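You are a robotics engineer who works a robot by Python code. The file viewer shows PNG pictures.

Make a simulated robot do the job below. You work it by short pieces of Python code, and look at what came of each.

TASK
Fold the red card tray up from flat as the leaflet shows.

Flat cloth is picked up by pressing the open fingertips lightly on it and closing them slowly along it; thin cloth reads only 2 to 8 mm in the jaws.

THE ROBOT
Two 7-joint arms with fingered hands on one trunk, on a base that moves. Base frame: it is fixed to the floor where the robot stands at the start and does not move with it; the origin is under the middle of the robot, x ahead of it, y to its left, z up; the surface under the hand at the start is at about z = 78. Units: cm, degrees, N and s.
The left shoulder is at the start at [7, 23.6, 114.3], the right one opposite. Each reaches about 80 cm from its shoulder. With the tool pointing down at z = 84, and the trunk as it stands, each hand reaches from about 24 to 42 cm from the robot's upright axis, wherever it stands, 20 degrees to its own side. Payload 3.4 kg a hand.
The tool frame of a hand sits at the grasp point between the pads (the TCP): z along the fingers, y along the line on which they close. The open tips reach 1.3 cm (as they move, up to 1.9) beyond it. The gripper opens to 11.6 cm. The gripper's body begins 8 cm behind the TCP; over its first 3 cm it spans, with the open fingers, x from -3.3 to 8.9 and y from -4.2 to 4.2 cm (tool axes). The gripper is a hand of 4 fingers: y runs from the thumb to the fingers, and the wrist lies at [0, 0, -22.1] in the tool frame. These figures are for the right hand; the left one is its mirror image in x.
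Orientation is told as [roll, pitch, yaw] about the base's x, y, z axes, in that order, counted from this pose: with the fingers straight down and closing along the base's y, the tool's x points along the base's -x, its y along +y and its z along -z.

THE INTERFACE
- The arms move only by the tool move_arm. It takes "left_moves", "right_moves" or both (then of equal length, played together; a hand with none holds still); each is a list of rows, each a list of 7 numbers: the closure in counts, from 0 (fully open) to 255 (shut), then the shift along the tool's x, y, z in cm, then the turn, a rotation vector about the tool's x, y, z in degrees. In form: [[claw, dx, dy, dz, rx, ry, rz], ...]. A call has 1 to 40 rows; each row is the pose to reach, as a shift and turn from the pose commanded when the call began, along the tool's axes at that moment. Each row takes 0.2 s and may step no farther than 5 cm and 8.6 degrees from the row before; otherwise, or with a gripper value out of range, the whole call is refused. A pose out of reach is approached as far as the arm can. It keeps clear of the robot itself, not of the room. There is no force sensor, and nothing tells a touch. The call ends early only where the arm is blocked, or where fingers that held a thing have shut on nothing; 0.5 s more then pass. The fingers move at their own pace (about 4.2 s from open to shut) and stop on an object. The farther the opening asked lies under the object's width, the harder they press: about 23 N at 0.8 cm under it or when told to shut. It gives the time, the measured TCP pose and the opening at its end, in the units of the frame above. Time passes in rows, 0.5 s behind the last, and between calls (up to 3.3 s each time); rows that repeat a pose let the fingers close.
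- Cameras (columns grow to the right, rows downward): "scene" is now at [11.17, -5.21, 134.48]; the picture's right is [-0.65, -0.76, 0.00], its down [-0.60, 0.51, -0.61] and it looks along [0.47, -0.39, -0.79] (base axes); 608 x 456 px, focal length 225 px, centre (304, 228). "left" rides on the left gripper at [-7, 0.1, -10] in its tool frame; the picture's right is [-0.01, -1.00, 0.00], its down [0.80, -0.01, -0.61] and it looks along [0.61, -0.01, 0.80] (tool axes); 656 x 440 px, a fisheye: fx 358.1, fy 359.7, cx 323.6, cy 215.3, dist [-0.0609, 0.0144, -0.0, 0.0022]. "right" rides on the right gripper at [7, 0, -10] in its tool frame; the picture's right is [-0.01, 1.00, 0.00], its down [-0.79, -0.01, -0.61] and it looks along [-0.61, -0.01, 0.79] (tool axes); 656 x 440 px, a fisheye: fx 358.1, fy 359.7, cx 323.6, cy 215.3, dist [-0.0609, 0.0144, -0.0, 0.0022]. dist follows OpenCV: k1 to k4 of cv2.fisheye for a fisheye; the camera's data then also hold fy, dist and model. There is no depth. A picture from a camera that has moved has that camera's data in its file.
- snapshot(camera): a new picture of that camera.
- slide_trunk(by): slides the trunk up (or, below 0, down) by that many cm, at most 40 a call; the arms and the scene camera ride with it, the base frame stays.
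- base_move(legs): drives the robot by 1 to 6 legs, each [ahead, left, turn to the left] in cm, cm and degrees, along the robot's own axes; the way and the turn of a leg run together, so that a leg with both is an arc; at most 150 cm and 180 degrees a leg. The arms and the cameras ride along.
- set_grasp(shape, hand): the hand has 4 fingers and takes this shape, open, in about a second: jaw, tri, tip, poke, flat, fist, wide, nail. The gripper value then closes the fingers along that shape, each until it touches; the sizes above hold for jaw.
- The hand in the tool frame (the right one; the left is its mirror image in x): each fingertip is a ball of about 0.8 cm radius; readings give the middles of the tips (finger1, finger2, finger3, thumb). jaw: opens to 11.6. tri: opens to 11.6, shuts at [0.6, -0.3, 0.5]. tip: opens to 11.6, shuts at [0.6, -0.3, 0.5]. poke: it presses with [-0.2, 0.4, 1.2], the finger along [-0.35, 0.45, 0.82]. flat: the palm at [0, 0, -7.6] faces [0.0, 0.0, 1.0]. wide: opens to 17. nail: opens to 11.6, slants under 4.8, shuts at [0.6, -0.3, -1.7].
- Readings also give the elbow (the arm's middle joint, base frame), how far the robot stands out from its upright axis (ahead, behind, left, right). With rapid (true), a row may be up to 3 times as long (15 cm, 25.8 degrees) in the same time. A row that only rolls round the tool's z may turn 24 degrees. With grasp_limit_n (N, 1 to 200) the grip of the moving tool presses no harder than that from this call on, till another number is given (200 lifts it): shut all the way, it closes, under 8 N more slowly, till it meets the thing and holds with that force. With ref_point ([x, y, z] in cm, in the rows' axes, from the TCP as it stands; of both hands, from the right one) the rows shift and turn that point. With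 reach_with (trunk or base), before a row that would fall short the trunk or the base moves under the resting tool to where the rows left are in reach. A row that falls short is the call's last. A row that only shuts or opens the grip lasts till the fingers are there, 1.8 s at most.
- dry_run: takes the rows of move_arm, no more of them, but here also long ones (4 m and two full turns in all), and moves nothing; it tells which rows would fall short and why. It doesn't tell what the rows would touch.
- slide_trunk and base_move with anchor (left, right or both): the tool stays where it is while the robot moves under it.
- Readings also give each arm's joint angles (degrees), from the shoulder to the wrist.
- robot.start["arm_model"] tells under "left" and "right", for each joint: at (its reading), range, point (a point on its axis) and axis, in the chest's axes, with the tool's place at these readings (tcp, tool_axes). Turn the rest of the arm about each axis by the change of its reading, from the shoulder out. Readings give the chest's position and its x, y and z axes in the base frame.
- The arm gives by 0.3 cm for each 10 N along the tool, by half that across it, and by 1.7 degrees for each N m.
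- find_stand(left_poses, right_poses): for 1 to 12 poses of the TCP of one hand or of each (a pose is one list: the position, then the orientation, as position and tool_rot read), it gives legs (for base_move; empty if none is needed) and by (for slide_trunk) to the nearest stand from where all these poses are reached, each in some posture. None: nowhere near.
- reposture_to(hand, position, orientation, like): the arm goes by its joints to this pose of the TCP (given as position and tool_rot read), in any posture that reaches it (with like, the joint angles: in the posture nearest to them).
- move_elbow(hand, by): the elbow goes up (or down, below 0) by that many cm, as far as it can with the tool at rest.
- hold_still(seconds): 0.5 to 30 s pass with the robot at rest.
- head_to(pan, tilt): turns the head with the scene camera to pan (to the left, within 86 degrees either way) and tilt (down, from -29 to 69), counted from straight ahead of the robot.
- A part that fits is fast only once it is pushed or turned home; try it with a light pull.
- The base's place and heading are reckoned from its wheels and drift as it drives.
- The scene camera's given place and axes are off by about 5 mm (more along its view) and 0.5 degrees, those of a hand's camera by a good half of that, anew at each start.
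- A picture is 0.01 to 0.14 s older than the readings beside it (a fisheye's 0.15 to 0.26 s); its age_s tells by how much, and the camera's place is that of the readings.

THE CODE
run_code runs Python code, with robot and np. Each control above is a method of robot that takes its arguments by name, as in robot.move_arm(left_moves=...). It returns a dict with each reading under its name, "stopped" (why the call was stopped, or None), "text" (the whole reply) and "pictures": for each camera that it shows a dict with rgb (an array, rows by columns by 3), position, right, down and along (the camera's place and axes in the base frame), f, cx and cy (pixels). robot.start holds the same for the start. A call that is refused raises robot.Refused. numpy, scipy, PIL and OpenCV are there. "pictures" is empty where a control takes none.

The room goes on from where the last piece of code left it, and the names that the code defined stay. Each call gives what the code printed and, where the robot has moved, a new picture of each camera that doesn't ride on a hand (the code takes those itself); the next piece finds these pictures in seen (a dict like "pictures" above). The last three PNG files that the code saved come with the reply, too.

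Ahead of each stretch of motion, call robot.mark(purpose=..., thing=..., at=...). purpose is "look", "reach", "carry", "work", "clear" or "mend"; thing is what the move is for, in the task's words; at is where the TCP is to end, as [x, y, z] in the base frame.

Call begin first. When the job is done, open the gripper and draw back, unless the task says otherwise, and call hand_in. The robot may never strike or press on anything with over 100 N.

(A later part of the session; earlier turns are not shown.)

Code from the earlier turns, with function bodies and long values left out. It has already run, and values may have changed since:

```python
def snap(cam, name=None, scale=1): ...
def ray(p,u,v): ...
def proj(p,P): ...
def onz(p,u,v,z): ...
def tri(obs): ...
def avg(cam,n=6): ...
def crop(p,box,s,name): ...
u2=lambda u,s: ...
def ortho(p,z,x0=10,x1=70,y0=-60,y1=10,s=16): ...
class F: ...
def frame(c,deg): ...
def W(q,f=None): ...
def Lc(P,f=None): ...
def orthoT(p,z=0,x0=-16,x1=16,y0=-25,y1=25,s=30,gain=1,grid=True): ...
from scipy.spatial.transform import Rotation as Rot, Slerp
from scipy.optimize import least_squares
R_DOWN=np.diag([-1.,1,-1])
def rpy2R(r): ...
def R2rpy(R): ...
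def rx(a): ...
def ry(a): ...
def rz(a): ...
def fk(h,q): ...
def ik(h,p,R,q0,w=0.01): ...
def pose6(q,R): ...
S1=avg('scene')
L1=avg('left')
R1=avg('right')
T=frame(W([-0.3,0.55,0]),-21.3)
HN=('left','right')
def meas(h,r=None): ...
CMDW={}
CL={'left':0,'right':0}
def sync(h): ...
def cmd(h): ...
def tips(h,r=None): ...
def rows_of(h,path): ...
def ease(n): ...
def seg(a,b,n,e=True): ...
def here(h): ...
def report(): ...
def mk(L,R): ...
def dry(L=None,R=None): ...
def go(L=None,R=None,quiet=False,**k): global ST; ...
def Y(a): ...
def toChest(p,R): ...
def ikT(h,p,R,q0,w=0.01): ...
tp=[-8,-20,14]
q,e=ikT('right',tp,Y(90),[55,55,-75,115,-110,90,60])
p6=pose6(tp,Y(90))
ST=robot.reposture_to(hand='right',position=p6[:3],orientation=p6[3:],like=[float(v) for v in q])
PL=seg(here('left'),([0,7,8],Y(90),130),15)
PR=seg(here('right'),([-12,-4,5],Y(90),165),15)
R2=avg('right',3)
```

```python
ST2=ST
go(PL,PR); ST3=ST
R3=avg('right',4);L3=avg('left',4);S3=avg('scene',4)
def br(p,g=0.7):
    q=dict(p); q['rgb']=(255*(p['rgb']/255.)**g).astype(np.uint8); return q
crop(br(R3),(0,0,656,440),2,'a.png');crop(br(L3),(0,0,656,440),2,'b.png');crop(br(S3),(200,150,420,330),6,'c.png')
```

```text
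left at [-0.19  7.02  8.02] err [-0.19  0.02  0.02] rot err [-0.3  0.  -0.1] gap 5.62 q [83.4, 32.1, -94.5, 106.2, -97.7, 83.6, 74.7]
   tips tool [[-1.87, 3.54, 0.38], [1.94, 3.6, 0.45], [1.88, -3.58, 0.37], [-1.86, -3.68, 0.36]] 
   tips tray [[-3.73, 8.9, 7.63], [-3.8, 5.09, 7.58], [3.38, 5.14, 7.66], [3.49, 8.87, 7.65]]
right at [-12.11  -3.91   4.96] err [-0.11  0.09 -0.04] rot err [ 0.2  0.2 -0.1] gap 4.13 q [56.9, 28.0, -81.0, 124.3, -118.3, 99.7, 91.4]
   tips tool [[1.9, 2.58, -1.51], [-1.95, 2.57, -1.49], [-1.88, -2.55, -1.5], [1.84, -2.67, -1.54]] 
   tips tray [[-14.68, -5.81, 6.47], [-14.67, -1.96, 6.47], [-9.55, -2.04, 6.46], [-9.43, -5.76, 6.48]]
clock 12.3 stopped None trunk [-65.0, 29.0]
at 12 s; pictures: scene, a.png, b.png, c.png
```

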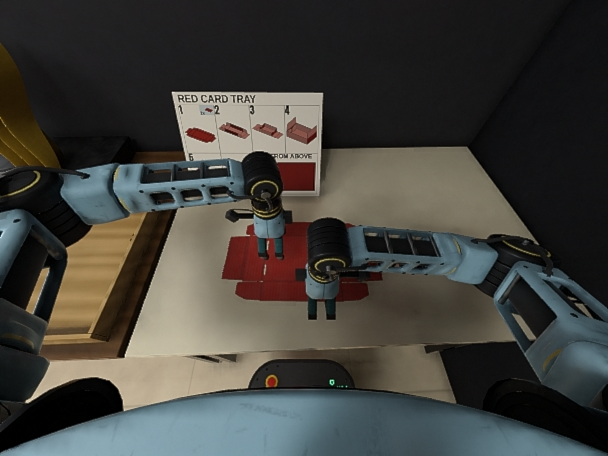

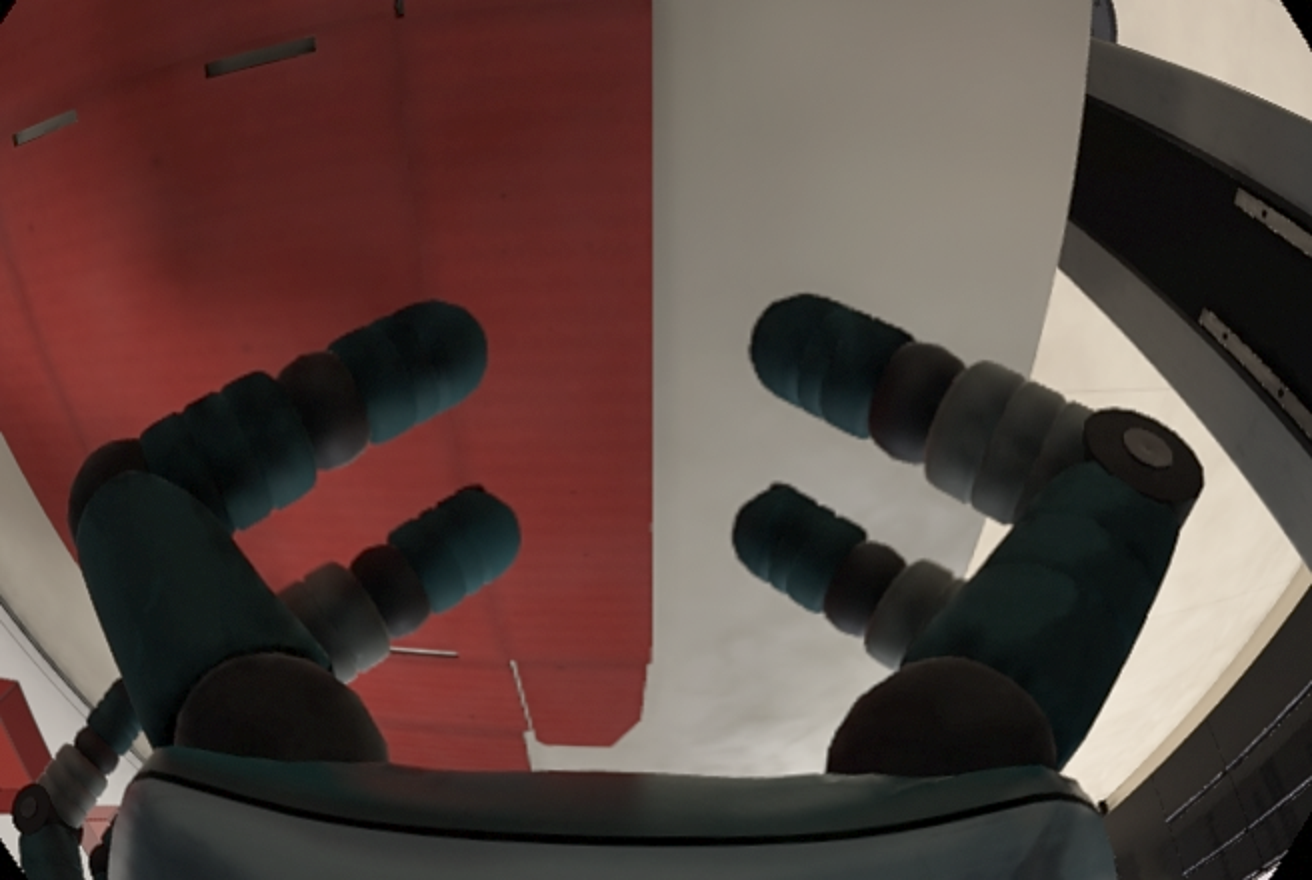

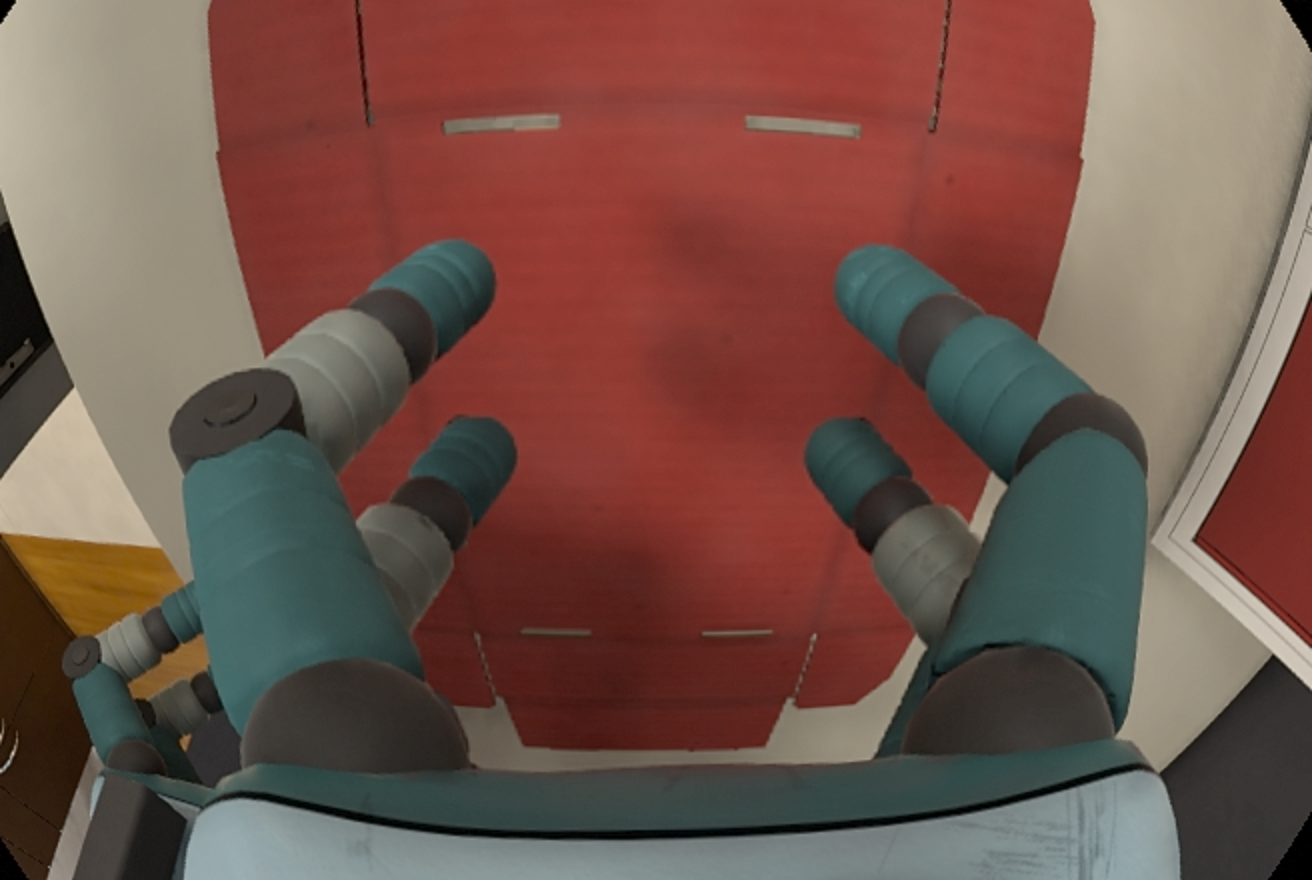

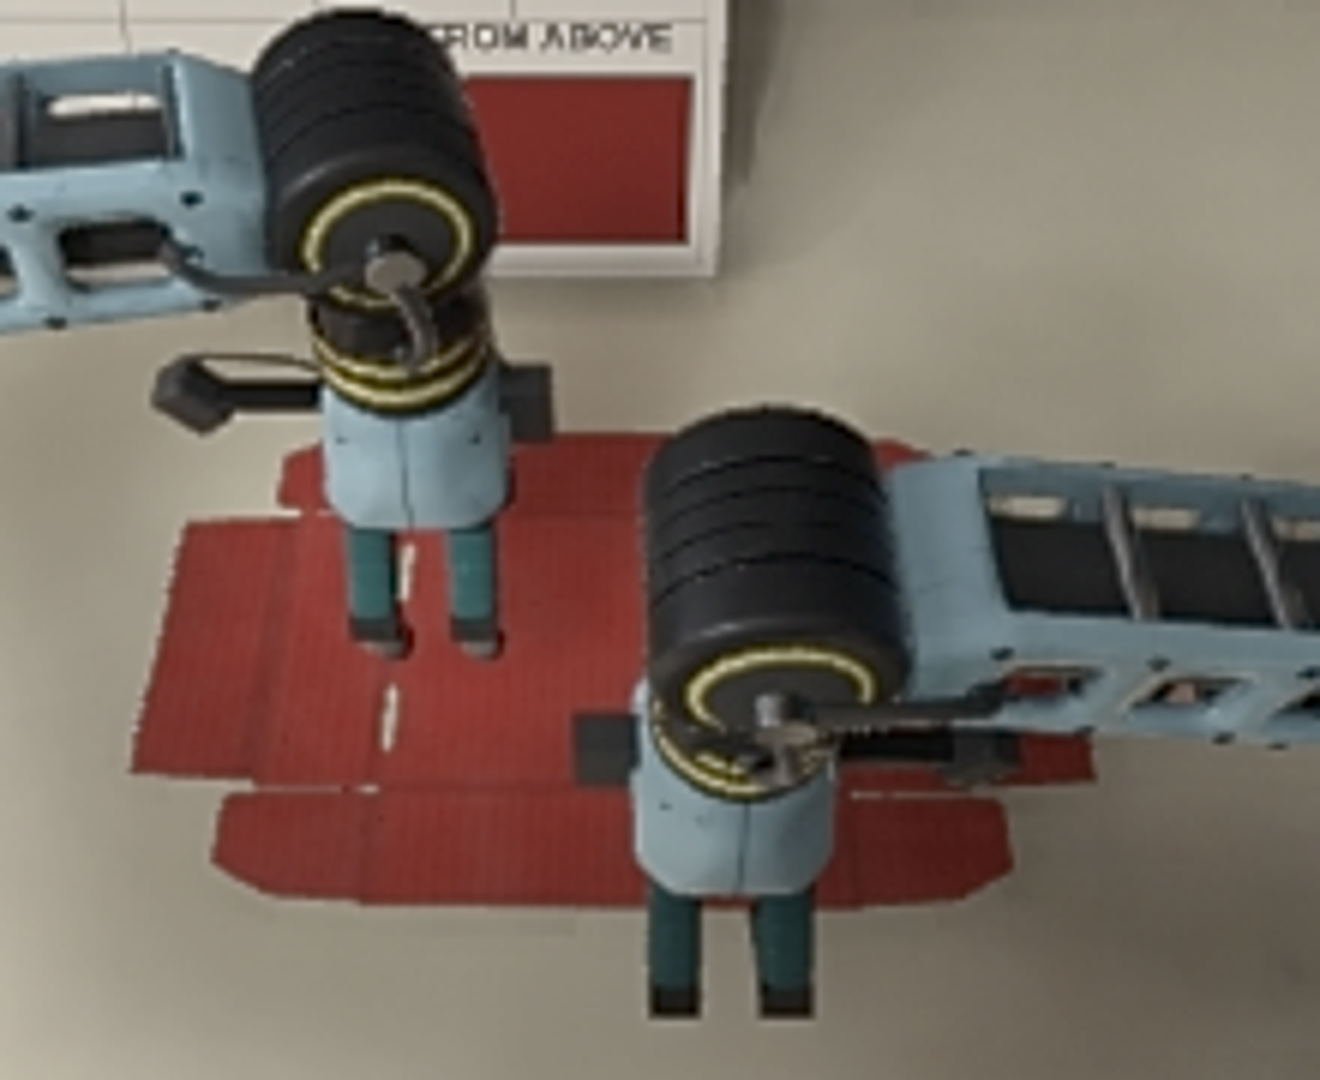

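```python
R3=avg('right',12);L3=avg('left',8)
crop(br(R3,0.45),(160,130,480,330),5,'a.png')
crop(br(S1,0.6),(525,205,608,270),14,'b.png')
crop(br(L3,0.7),(170,105,480,290),5,'c.png')
for p,h in ((R3,'right'),(L3,'left')):
    print(proj(p,W(tips(h))).round(1))
```

```text
[[415.  172.2]
 [398.6 267.8]
 [252.4 267.4]
 [231.3 175.9]]
[[219.7 148.3]
 [233.4 235.2]
 [416.9 236.6]
 [436.9 151.1]]
at 12 s; pictures: a.png, b.png, c.png
```

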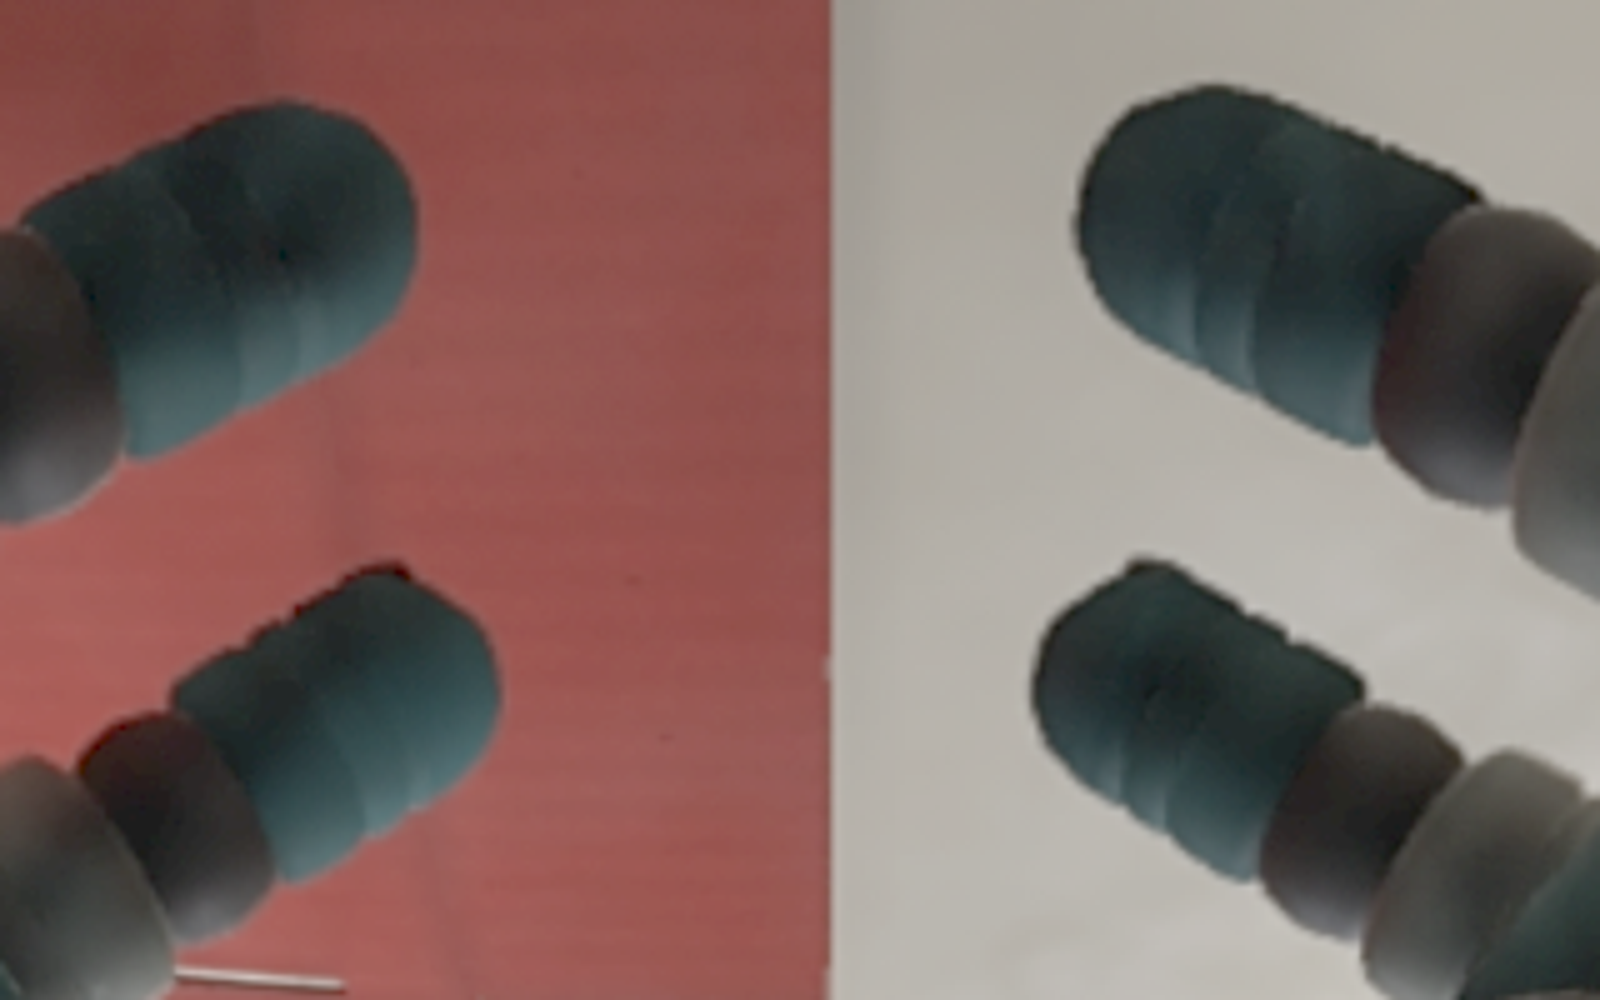

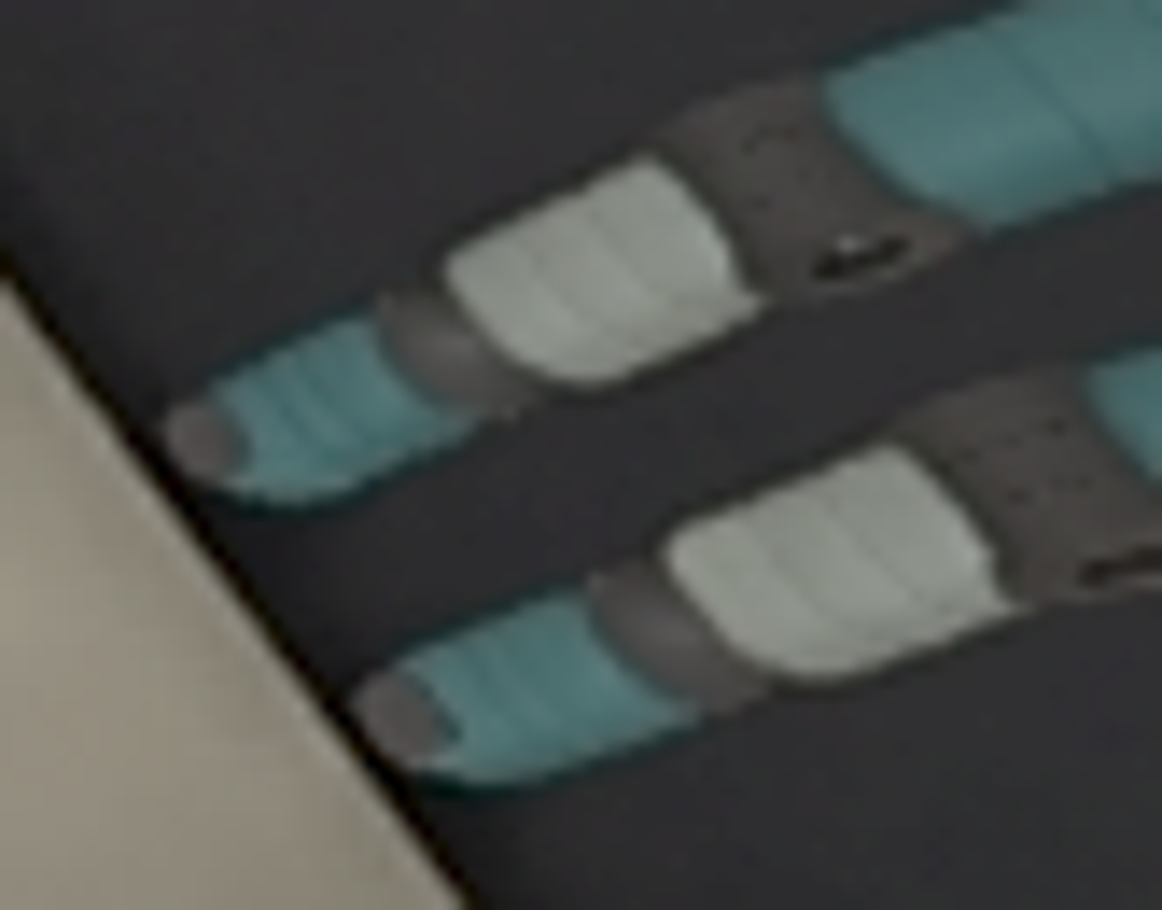

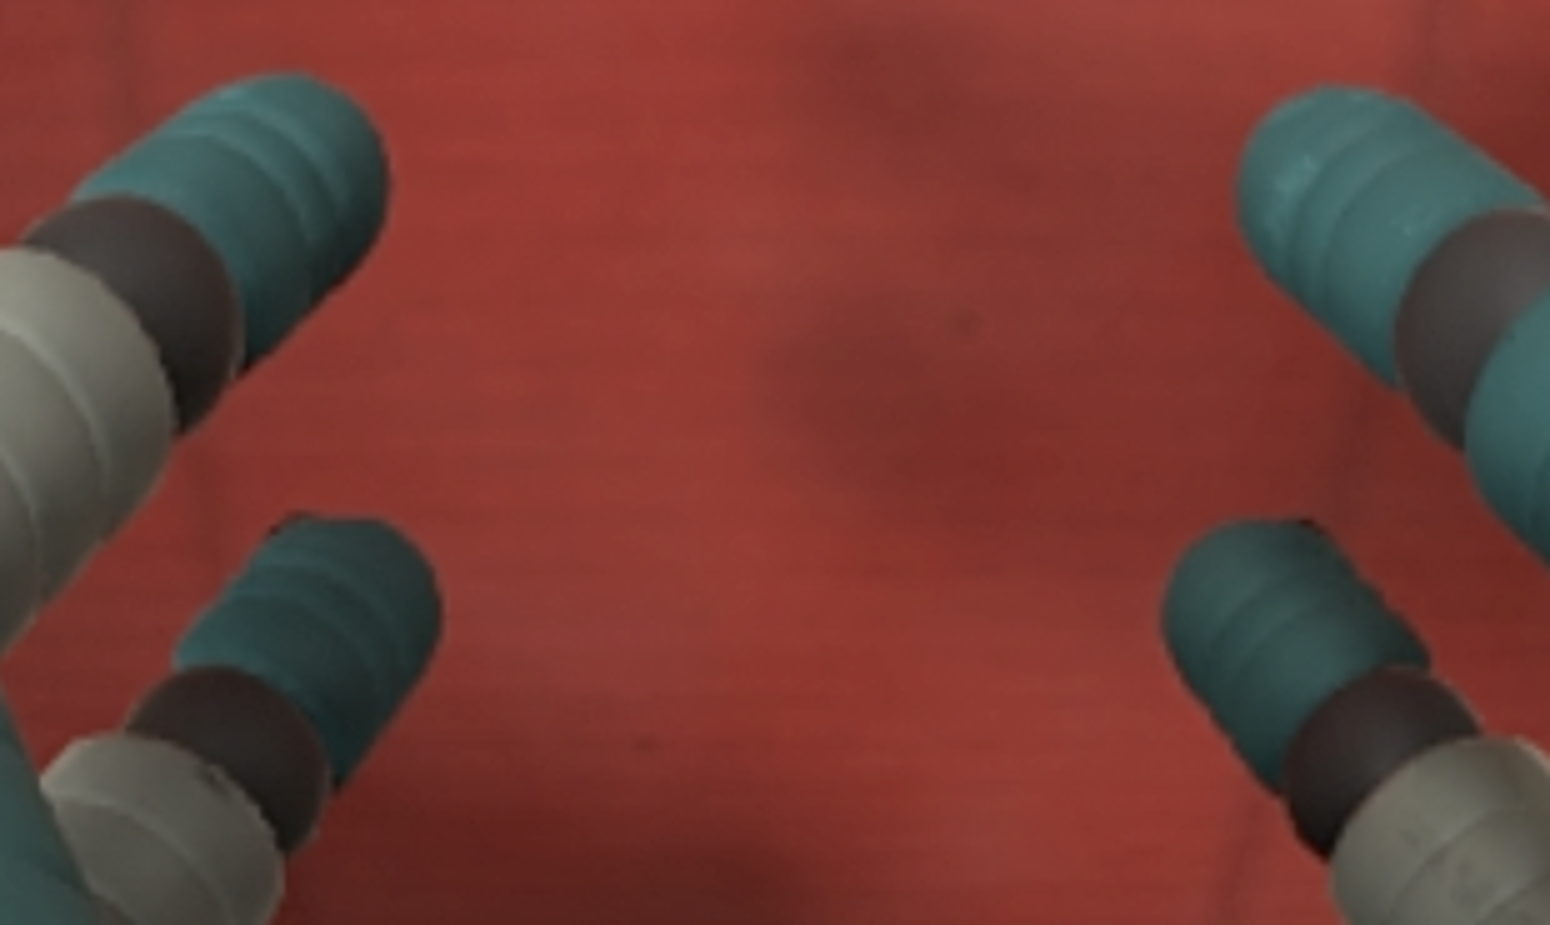

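```python
CAL={k:np.zeros(6) for k in('left','right','scene')}
def cor(p,c):
    q=dict(p); M=np.array([p['right'],p['down'],p['along']])
    q['position']=p['position']+c[:3]@M
    M2=Rot.from_rotvec(np.radians(c[3:])).as_matrix()@M
    q['right'],q['down'],q['along']=M2; return q
# dims: slot x,y ; inner-wall corner x,y ; ear corner x,y ; long wall corner x,y ; slit end x,y
d0=np.array([3.82,10.2,6.65,21.55,10.65,17.25,12.4,10.45,7.33,10.5])
K={'s':0,'i':1,'e':2,'w':3,'c':4}
OB=[('left',L1,2,[('s',1,1,359,97),('s',-1,1,375,216),('s',1,-1,722,80),('s',-1,-1,716,207),('i',1,1,198,86),('i',-1,1,234,270),('i',1,-1,922,53),('i',-1,-1,894,260),('e',-1,-1,820,313),('w',-1,-1,713,334),('c',1,1,350,41),('c',1,-1,730,20),('c',-1,-1,719,262),('c',-1,1,380,268),('e',1,1,247,11)]),
('right',R2,2,[('s',1,-1,373.5,415.5),('s',-1,-1,544,413),('s',1,1,459,681),('s',-1,1,585,685),('i',1,-1,256,175),('i',-1,-1,604,138),('e',-1,-1,720,253),('w',-1,-1,754,405),('c',-1,-1,629,406),('e',-1,1,689,736),('i',-1,1,630,763),('i',1,1,455,756)]),
('right',R3,2,[('s',-1,-1,260,57),('s',1,-1,45,129),('c',-1,-1,400,16),('c',-1,1,513,660),('e',-1,1,613,745),('w',-1,1,652,661)]),
('left',L3,2,[('s',-1,1,501,124),('s',1,1,803,126),('s',-1,-1,556,632.5),('s',1,-1,737,634),('w',-1,1,216,152),('w',1,1,1084,158),('c',-1,1,370,125),('c',1,1,933,131),('c',-1,-1,477,633),('c',1,-1,814,634),('i',-1,-1,524,745),('i',1,-1,765,746),('e',1,-1,856,702)]),
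('scene',S1,3,[('s',1,1,801,736),('s',-1,1,793,808),('s',1,-1,1011,737),('s',-1,-1,1017.5,810),('i',1,1,692,710),('i',-1,1,663,836),('i',1,-1,1121,714),('i',-1,-1,1147,839),('e',-1,1,704,881),('e',-1,-1,1105,883)]),
]
OB.append(('right',R1,1,[(k,a,b,506+u/7,65+v/7) for k,a,b,u,v in [('s',-1,-1,581,487),('s',1,-1,476,810),('i',-1,-1,197,287),('e',-1,-1,417,110),('w',-1,-1,675,91),('c',-1,-1,614,329),('s',1,1,974,847)]]))
TIPOB=[('right',R3,W(tips('right',ST3)),[(160+1218/5,130+222/5),(160+1148/5,130+688/5),(160+385/5,130+692/5),(160+280/5,130+238/5)]),
       ('left',L3,W(tips('left',ST3)),[(170+276/5,105+186/5),(170+345/5,105+613/5),(170+1260/5,105+616/5),(170+1350/5,105+198/5)])]
def res(x,show=False):
    c={'left':x[0:6],'right':x[6:12],'scene':x[12:18]}; f=frame(W(x[18:21]),T.deg+x[21]); d=x[22:].reshape(5,2); r=[]
    for h,p,s,pts in OB:
        q=cor(p,c[h]); rr=[]
        for k,a,b,u,v in pts:
            rr+=list(proj(q,W([a*d[K[k],0],b*d[K[k],1],0],f))-[u/s-.5,v/s-.5])
        if show: print(h,np.round(rr,1))
        r+=[v/0.7 for v in rr]
    for h,p,P,uv in TIPOB:
        rr=(proj(cor(p,c[h]),P)-(np.array(uv)-.5)).ravel()
        if show: print('tips',rr.round(1))
        r+=list(rr/2.5)
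    for h in c: r+=list(c[h]/(0.5 if h=='scene' else 0.3))
    return np.array(r)
s=least_squares(res,np.r_[np.zeros(22),d0],loss='soft_l1'); res(s.x,True); print(s.x[:18].reshape(3,6).round(2),s.x[18:22].round(2),s.x[22:].round(2))
print(np.sqrt(np.diag(np.linalg.inv(s.jac.T@s.jac)))[18:22])
FIT=s.x
```

```text
left [-0.1 -0.1 -0.4  0.1  0.3 -0.   0.3  0.1 -0.1 -0.5  0.4  0.3  0.9  0.4
  0.2  0.3  0.1  0.8  0.4  0.6 -0.6 -0.   0.3 -0.1 -0.3 -0.1 -0.8 -0.1
 -0.7 -0.9]
right [-0.3  0.6  0.1  0.5  0.6 -0.1 -2.5  0.1 -0.3  0.3 -0.6  0.5 -0.1  0.5
 -0.1  0.4 -0.   0.5 -0.7  0.   0.2 -0.1  0.9  0. ]
right [-0.3 -0.2  0.1 -0.9  0.6 -0.6 -0.2 -0.7 -0.  -0.7  0.3 -0.3]
left [-0.3  0.   0.5  0.3  0.1 -0.3  0.1 -1.   0.  -0.2 -0.6 -0.   0.5  0.3
 -0.7 -0.4 -0.1 -0.2  1.  -0.6  0.6  0.5  0.2  0.1 -1.   0.8]
scene [ 0.3 -0.1  0.2 -0.1 -0.1  0.  -0.1 -0.3 -0.1  0.3 -0.   0.   0.1 -0.2
 -0.  -0.  -0.3  0.1  0.2  0.2]
right [ 0.2  0.3  0.1  0.1  0.1 -0.5  0.3 -0.2 -0.1 -0.3  0.5  0.   0.2 -0.2]
tips [-2.8 -0.3 -2.5  1.1  5.5  0.3  3.6  1.5]
tips [-1.1 -0.2 -1.4  1.4 -1.8  0.8 -0.3 -1. ]
[[-0.15  0.14 -0.07  0.58 -0.07 -0.44]
 [ 0.33 -0.05 -0.13  0.06 -0.39 -0.26]
 [ 0.21 -0.14 -0.32 -0.09 -0.25  0.25]] [-0.32 -0.18  0.68 -0.34] [ 3.77 10.11  6.55 21.3  10.57 17.03 12.27 10.41  7.23 10.4 ]
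[0.03268017 0.03054998 0.06737322 0.07557245]
at 12 s; pictures: none, as the robot has not moved
```

```python
CAL={'left':FIT[0:6],'right':FIT[6:12],'scene':FIT[12:18]}
c=W(FIT[18:21]); c[2]=78.0; T=frame(c,T.deg+FIT[21]); print(T.c,T.deg)
def pic(cam,n=4): return cor(avg(cam,n),CAL[cam])
def at(pt,R,w,c): return (np.asarray(pt,float)-R@np.asarray(w,float),R,c)
def look(n=3,g=0.7):
    global PS,PLc,PRc
    PS=pic('scene',n);PLc=pic('left',n);PRc=pic('right',n)
    crop(br(PRc,g),(0,0,656,440),2,'r.png');crop(br(PLc,g),(0,0,656,440),2,'l.png');crop(br(PS,g),(200,170,410,330),5,'s.png')
wF=np.array([0,2.58,-1.5]); wT=np.array([0,-2.6,-1.52])
Rn=ry(-5)@Y(90)
print((Rn@(wT-wF)).round(2))
robot.mark(purpose='reach',thing='floor and near long wall of the red card tray',at=[float(v) for v in W(at([-13.7,-4.5,0.8],Rn,wF,165)[0])])
a=(np.array([0.1,5.8,2.6]),Y(0),160)
PL=seg(here('left'),a,14)+seg(a,(np.array([0.1,5.8,0.95]),Y(0),160),4)
b=at([-13.7,-4.5,2.0],Rn,wF,165)
PR=seg(here('right'),b,14)+seg(b,at([-13.7,-4.5,0.8],Rn,wF,165),4)
go(PL,PR); look()
```

```text
[ 50.0846563  -30.51347682  78.        ] -21.64333943416053
[ 5.16 -0.    0.47]
left at [-0.08  5.78  1.56] err [-0.18 -0.02  0.61] rot err [ 0.1 -0.1  0.1] gap 4.33 q [81.3, 26.7, -102.3, 100.1, -101.0, 75.6, -14.4]
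   tips tool [[-1.97, 2.96, 0.47], [1.91, 3.0, 0.51], [1.87, -3.01, 0.54], [-1.93, -3.05, 0.52]] 
   tips tray [[1.88, 8.75, 1.1], [-2.0, 8.78, 1.05], [-1.94, 2.77, 1.01], [1.86, 2.74, 1.04]]
right at [-10.94  -4.37  -0.39] err [0.06 0.13 0.08] rot err [-0.   0.2  0.1] gap 4.08 q [53.7, 30.0, -87.2, 122.3, -129.6, 93.3, 90.3]
   tips tool [[1.85, 2.56, -1.51], [-1.89, 2.64, -1.61], [-1.88, -2.55, -1.5], [1.84, -2.67, -1.54]] 
   tips tray [[-13.62, -6.23, 0.9], [-13.71, -2.49, 0.99], [-8.53, -2.49, 1.32], [-8.41, -6.2, 1.37]]
clock 17.1 stopped None trunk [-65.0, 29.0]
at 17 s; pictures: scene, r.png, l.png, s.png
```

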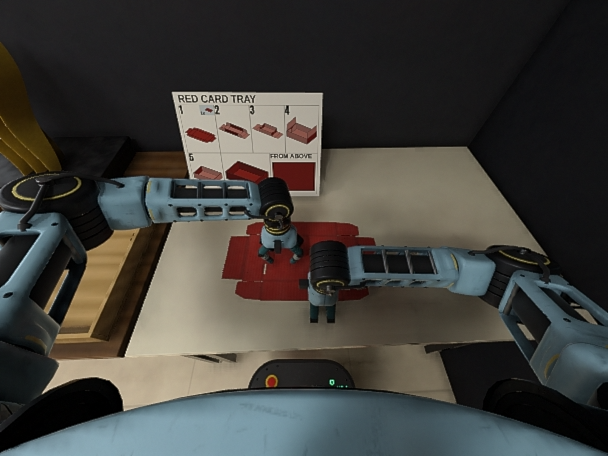

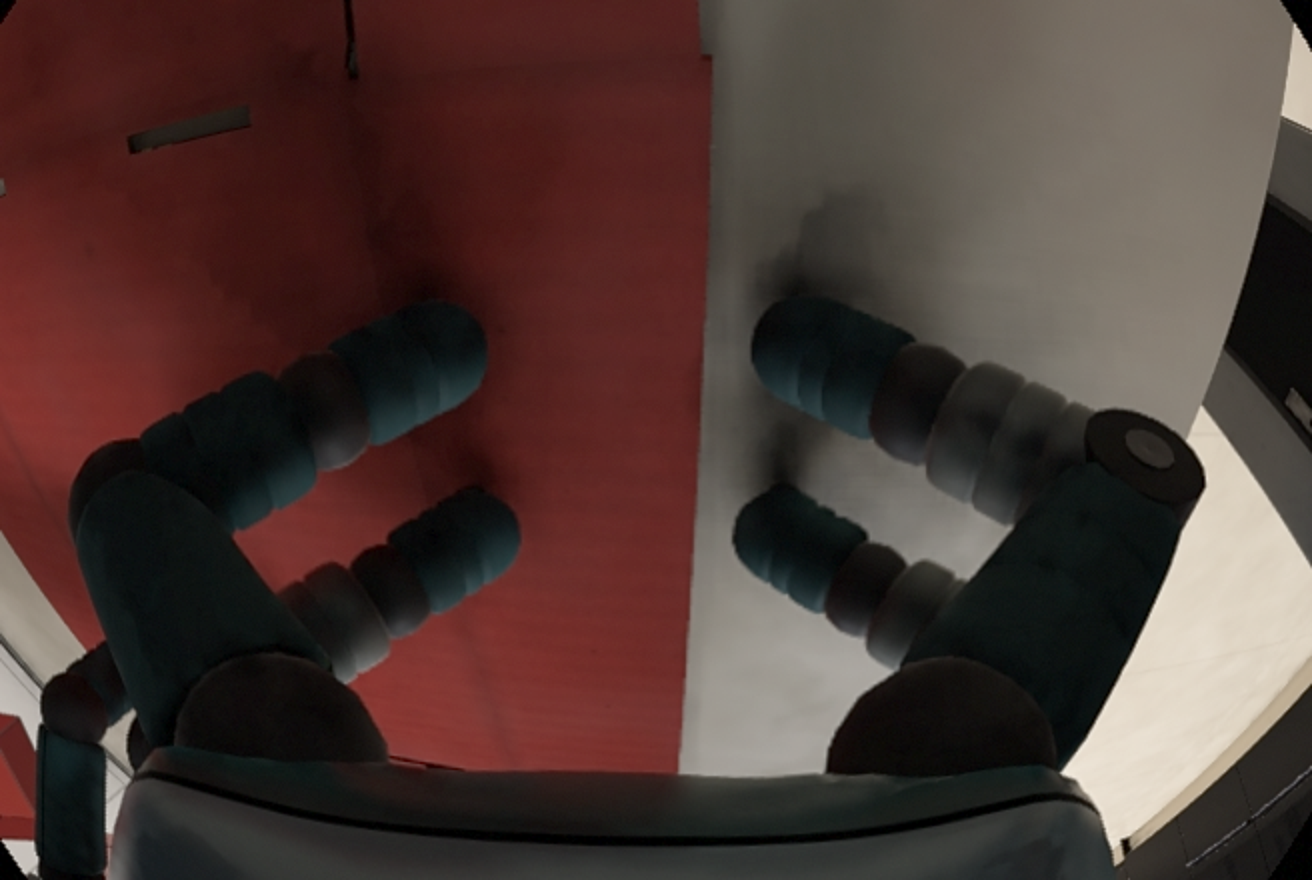

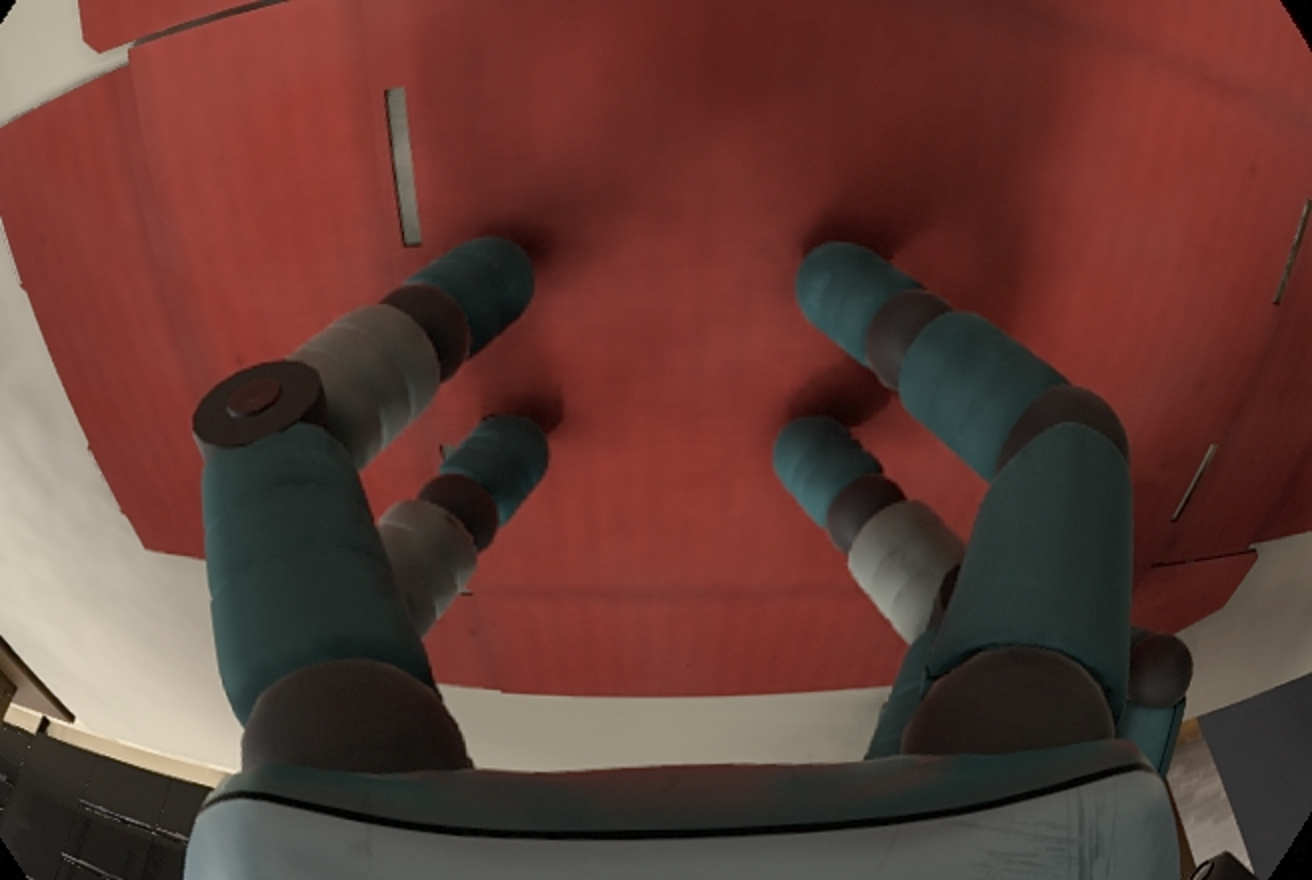

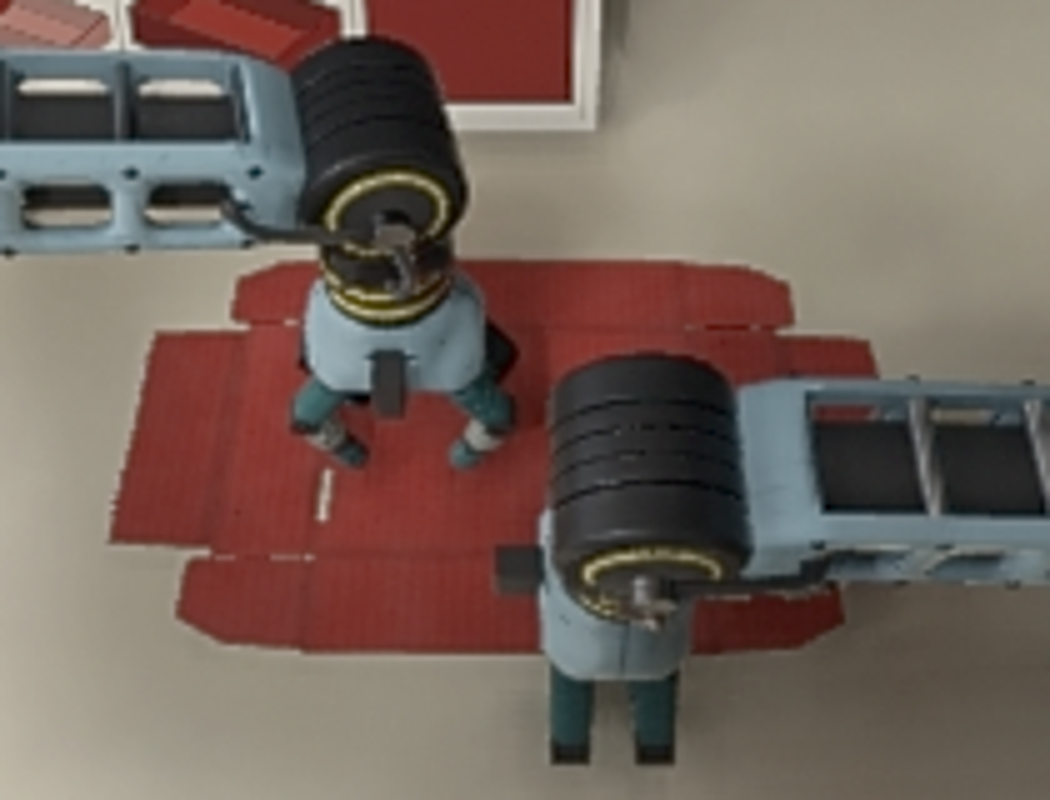

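```python
print('edge',[Lc(onz(PRc,u/2-.5,v/2-.5,78.15)).round(2) for u,v in [(712,58),(702,350),(693,540),(680,770)]])
robot.mark(purpose='work',thing='near long wall of the red card tray',at=[float(v) for v in W(at([-5.5,-4.5,4.2],Rn,wF,165)[0])])
go(None,seg(here('right'),at([-12.05,-4.5,0.78],Rn,wF,165),6)); look()
crop(br(PRc,0.55),(280,120,480,330),5,'s.png')
```

```text
edge [array([-12.17, -10.27,   0.15]), array([-12.16,  -5.84,   0.15]), array([-12.16,  -1.74,   0.15]), array([-12.23,   8.37,   0.15])]
left at [-0.07  5.78  1.53] err [-0.17 -0.02  0.58] rot err [-0.1 -0.2  0.1] gap 4.38 q [81.2, 26.8, -102.3, 100.1, -101.1, 75.4, -14.5]
   tips tool [[-1.91, 3.03, 0.42], [1.88, 3.04, 0.41], [1.84, -2.95, 0.34], [-1.93, -3.05, 0.52]] 
   tips tray [[1.83, 8.82, 1.11], [-1.96, 8.82, 1.11], [-1.9, 2.83, 1.19], [1.87, 2.74, 1.02]]
right at [-9.54 -4.48 -0.35] err [-0.2   0.02  0.14] rot err [-0.   0.5  0.4] gap 4.19 q [54.6, 29.7, -86.1, 119.8, -128.1, 92.7, 87.9]
   tips tool [[1.96, 2.66, -1.47], [-1.93, 2.65, -1.52], [-1.88, -2.55, -1.5], [1.84, -2.67, -1.54]] 
   tips tray [[-12.3, -6.46, 0.91], [-12.32, -2.57, 0.96], [-7.13, -2.58, 1.35], [-6.99, -6.3, 1.39]]
clock 18.9 stopped None trunk [-65.0, 29.0]
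at 19 s; pictures: scene, r.png, l.png, s.png
```

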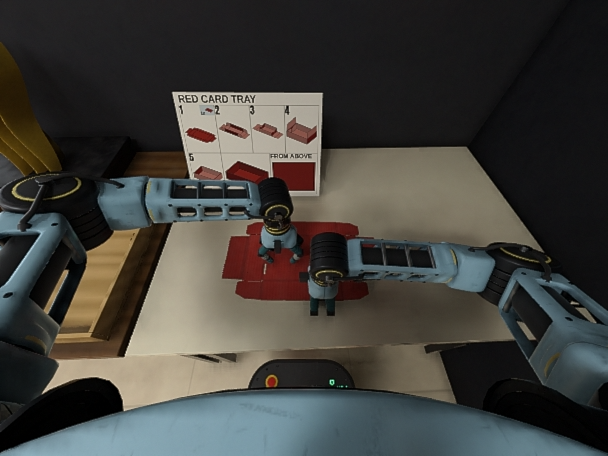

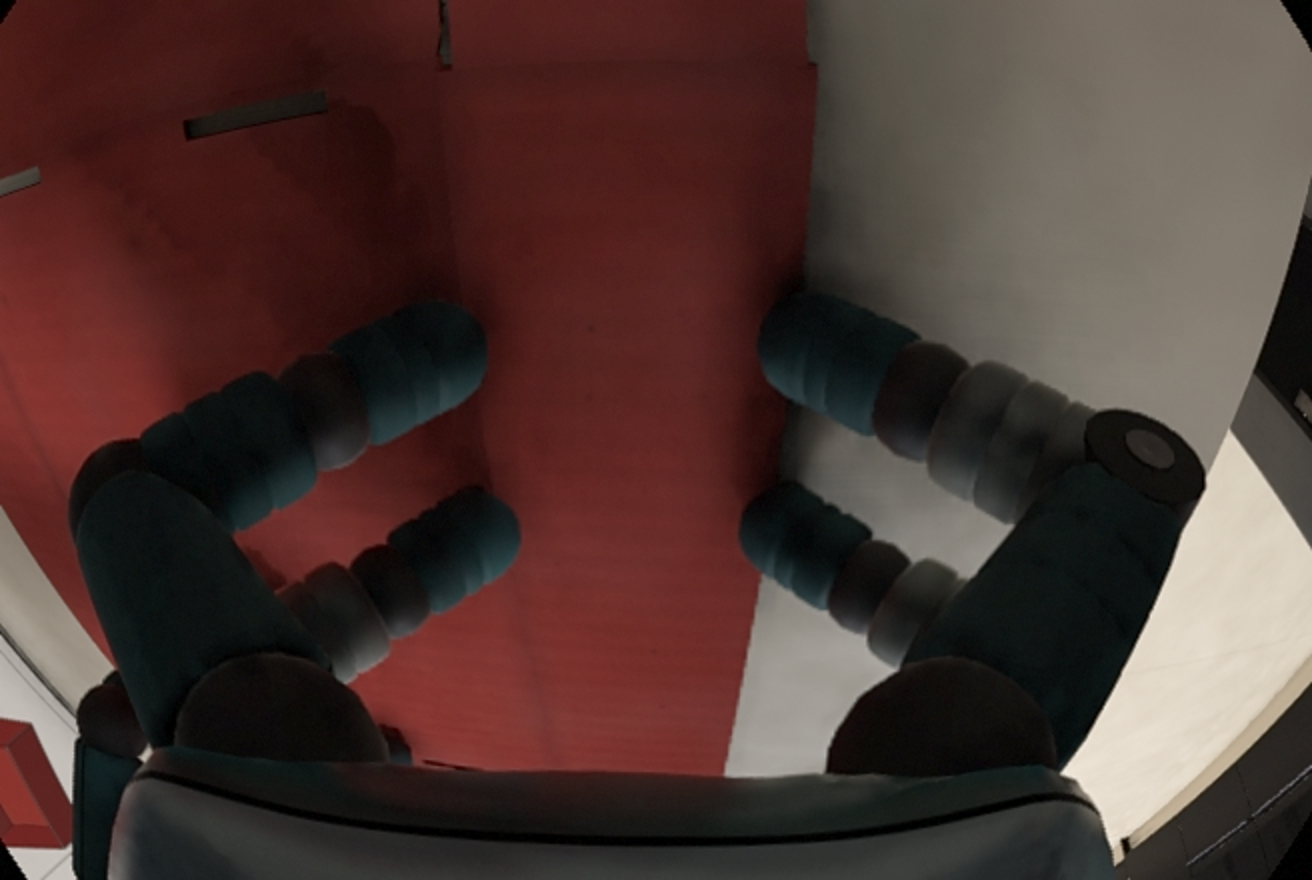

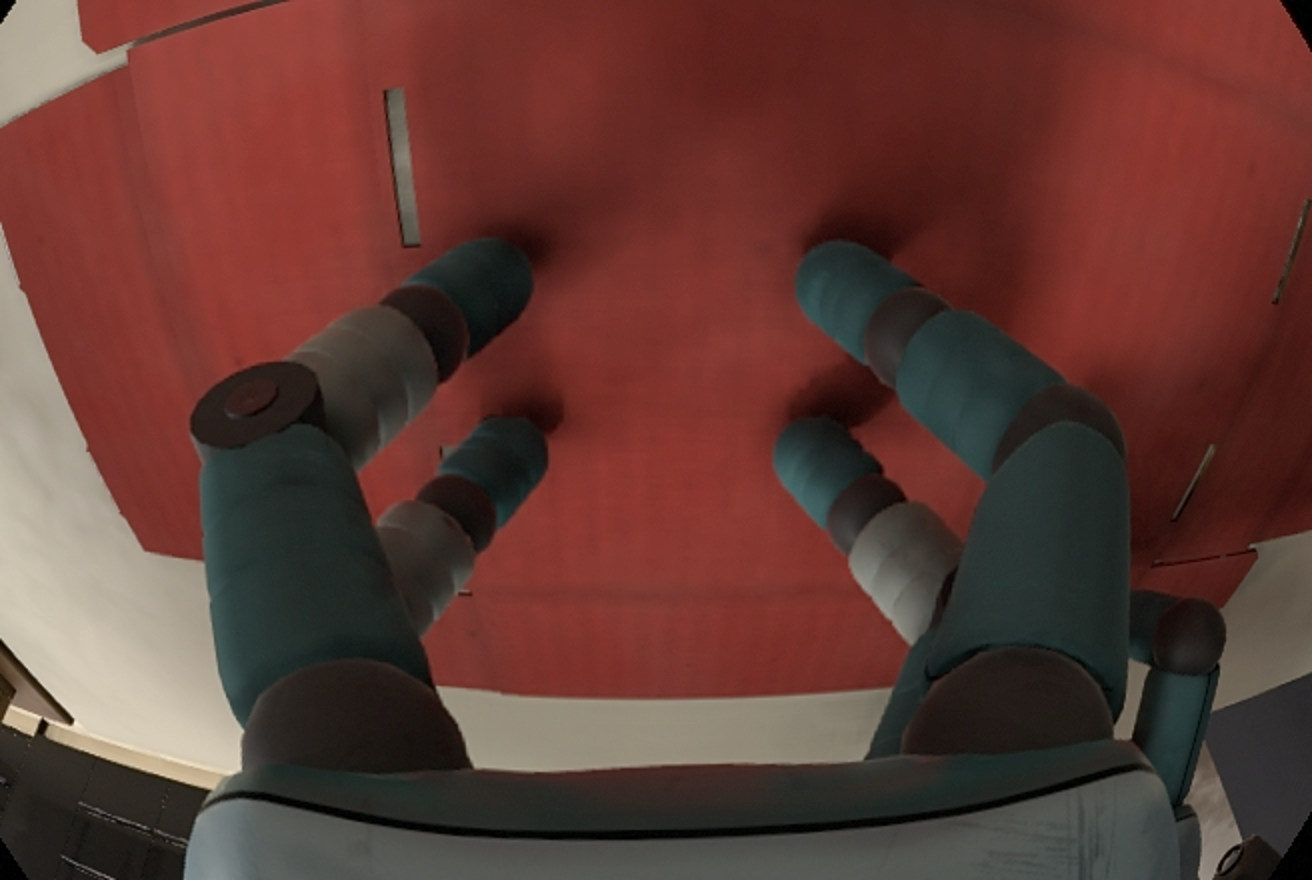

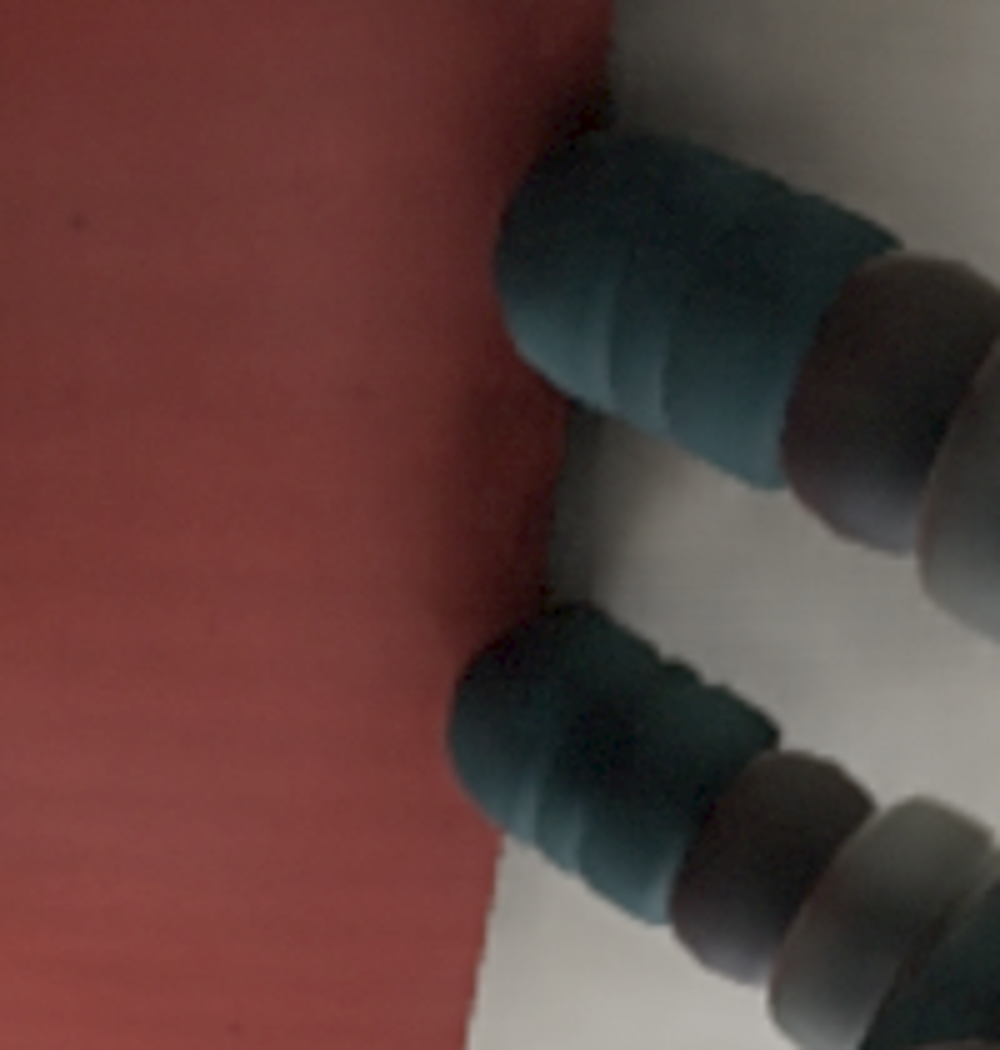

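```python
def arc_pt(th,rad=4.8): 
    t=np.radians(th); return [-7.1-rad*np.cos(t)-0.15,-4.5,0.08+rad*np.sin(t)+0.85]
go(None,[at(arc_pt(t),Rn,wF,165) for t in (1,4,8,13,19,25,30)]); look()
```

```text
left at [-0.05  5.8   1.58] err [-0.15 -0.    0.63] rot err [ 0.2 -0.1 -0.1] gap 4.29 q [81.4, 26.8, -102.3, 100.4, -101.1, 75.6, -14.5]
   tips tool [[-1.95, 3.0, 0.52], [1.92, 3.0, 0.52], [1.91, -3.0, 0.49], [-1.93, -3.05, 0.52]] 
   tips tray [[1.91, 8.8, 1.07], [-1.96, 8.8, 1.07], [-1.96, 2.8, 1.08], [1.88, 2.75, 1.05]]
right at [-8.64 -4.49  2.08] err [0.07 0.01 0.02] rot err [-0.   0.1  0.2] gap 4.07 q [56.6, 29.8, -83.6, 121.1, -125.1, 95.2, 87.8]
   tips tool [[1.86, 2.73, -1.55], [-1.93, 2.65, -1.52], [-1.88, -2.55, -1.5], [1.84, -2.67, -1.54]] 
   tips tray [[-11.48, -6.36, 3.39], [-11.42, -2.57, 3.37], [-6.23, -2.6, 3.79], [-6.1, -6.32, 3.84]]
clock 20.8 stopped None trunk [-65.0, 29.0]
at 21 s; pictures: scene, r.png, l.png, s.png
```

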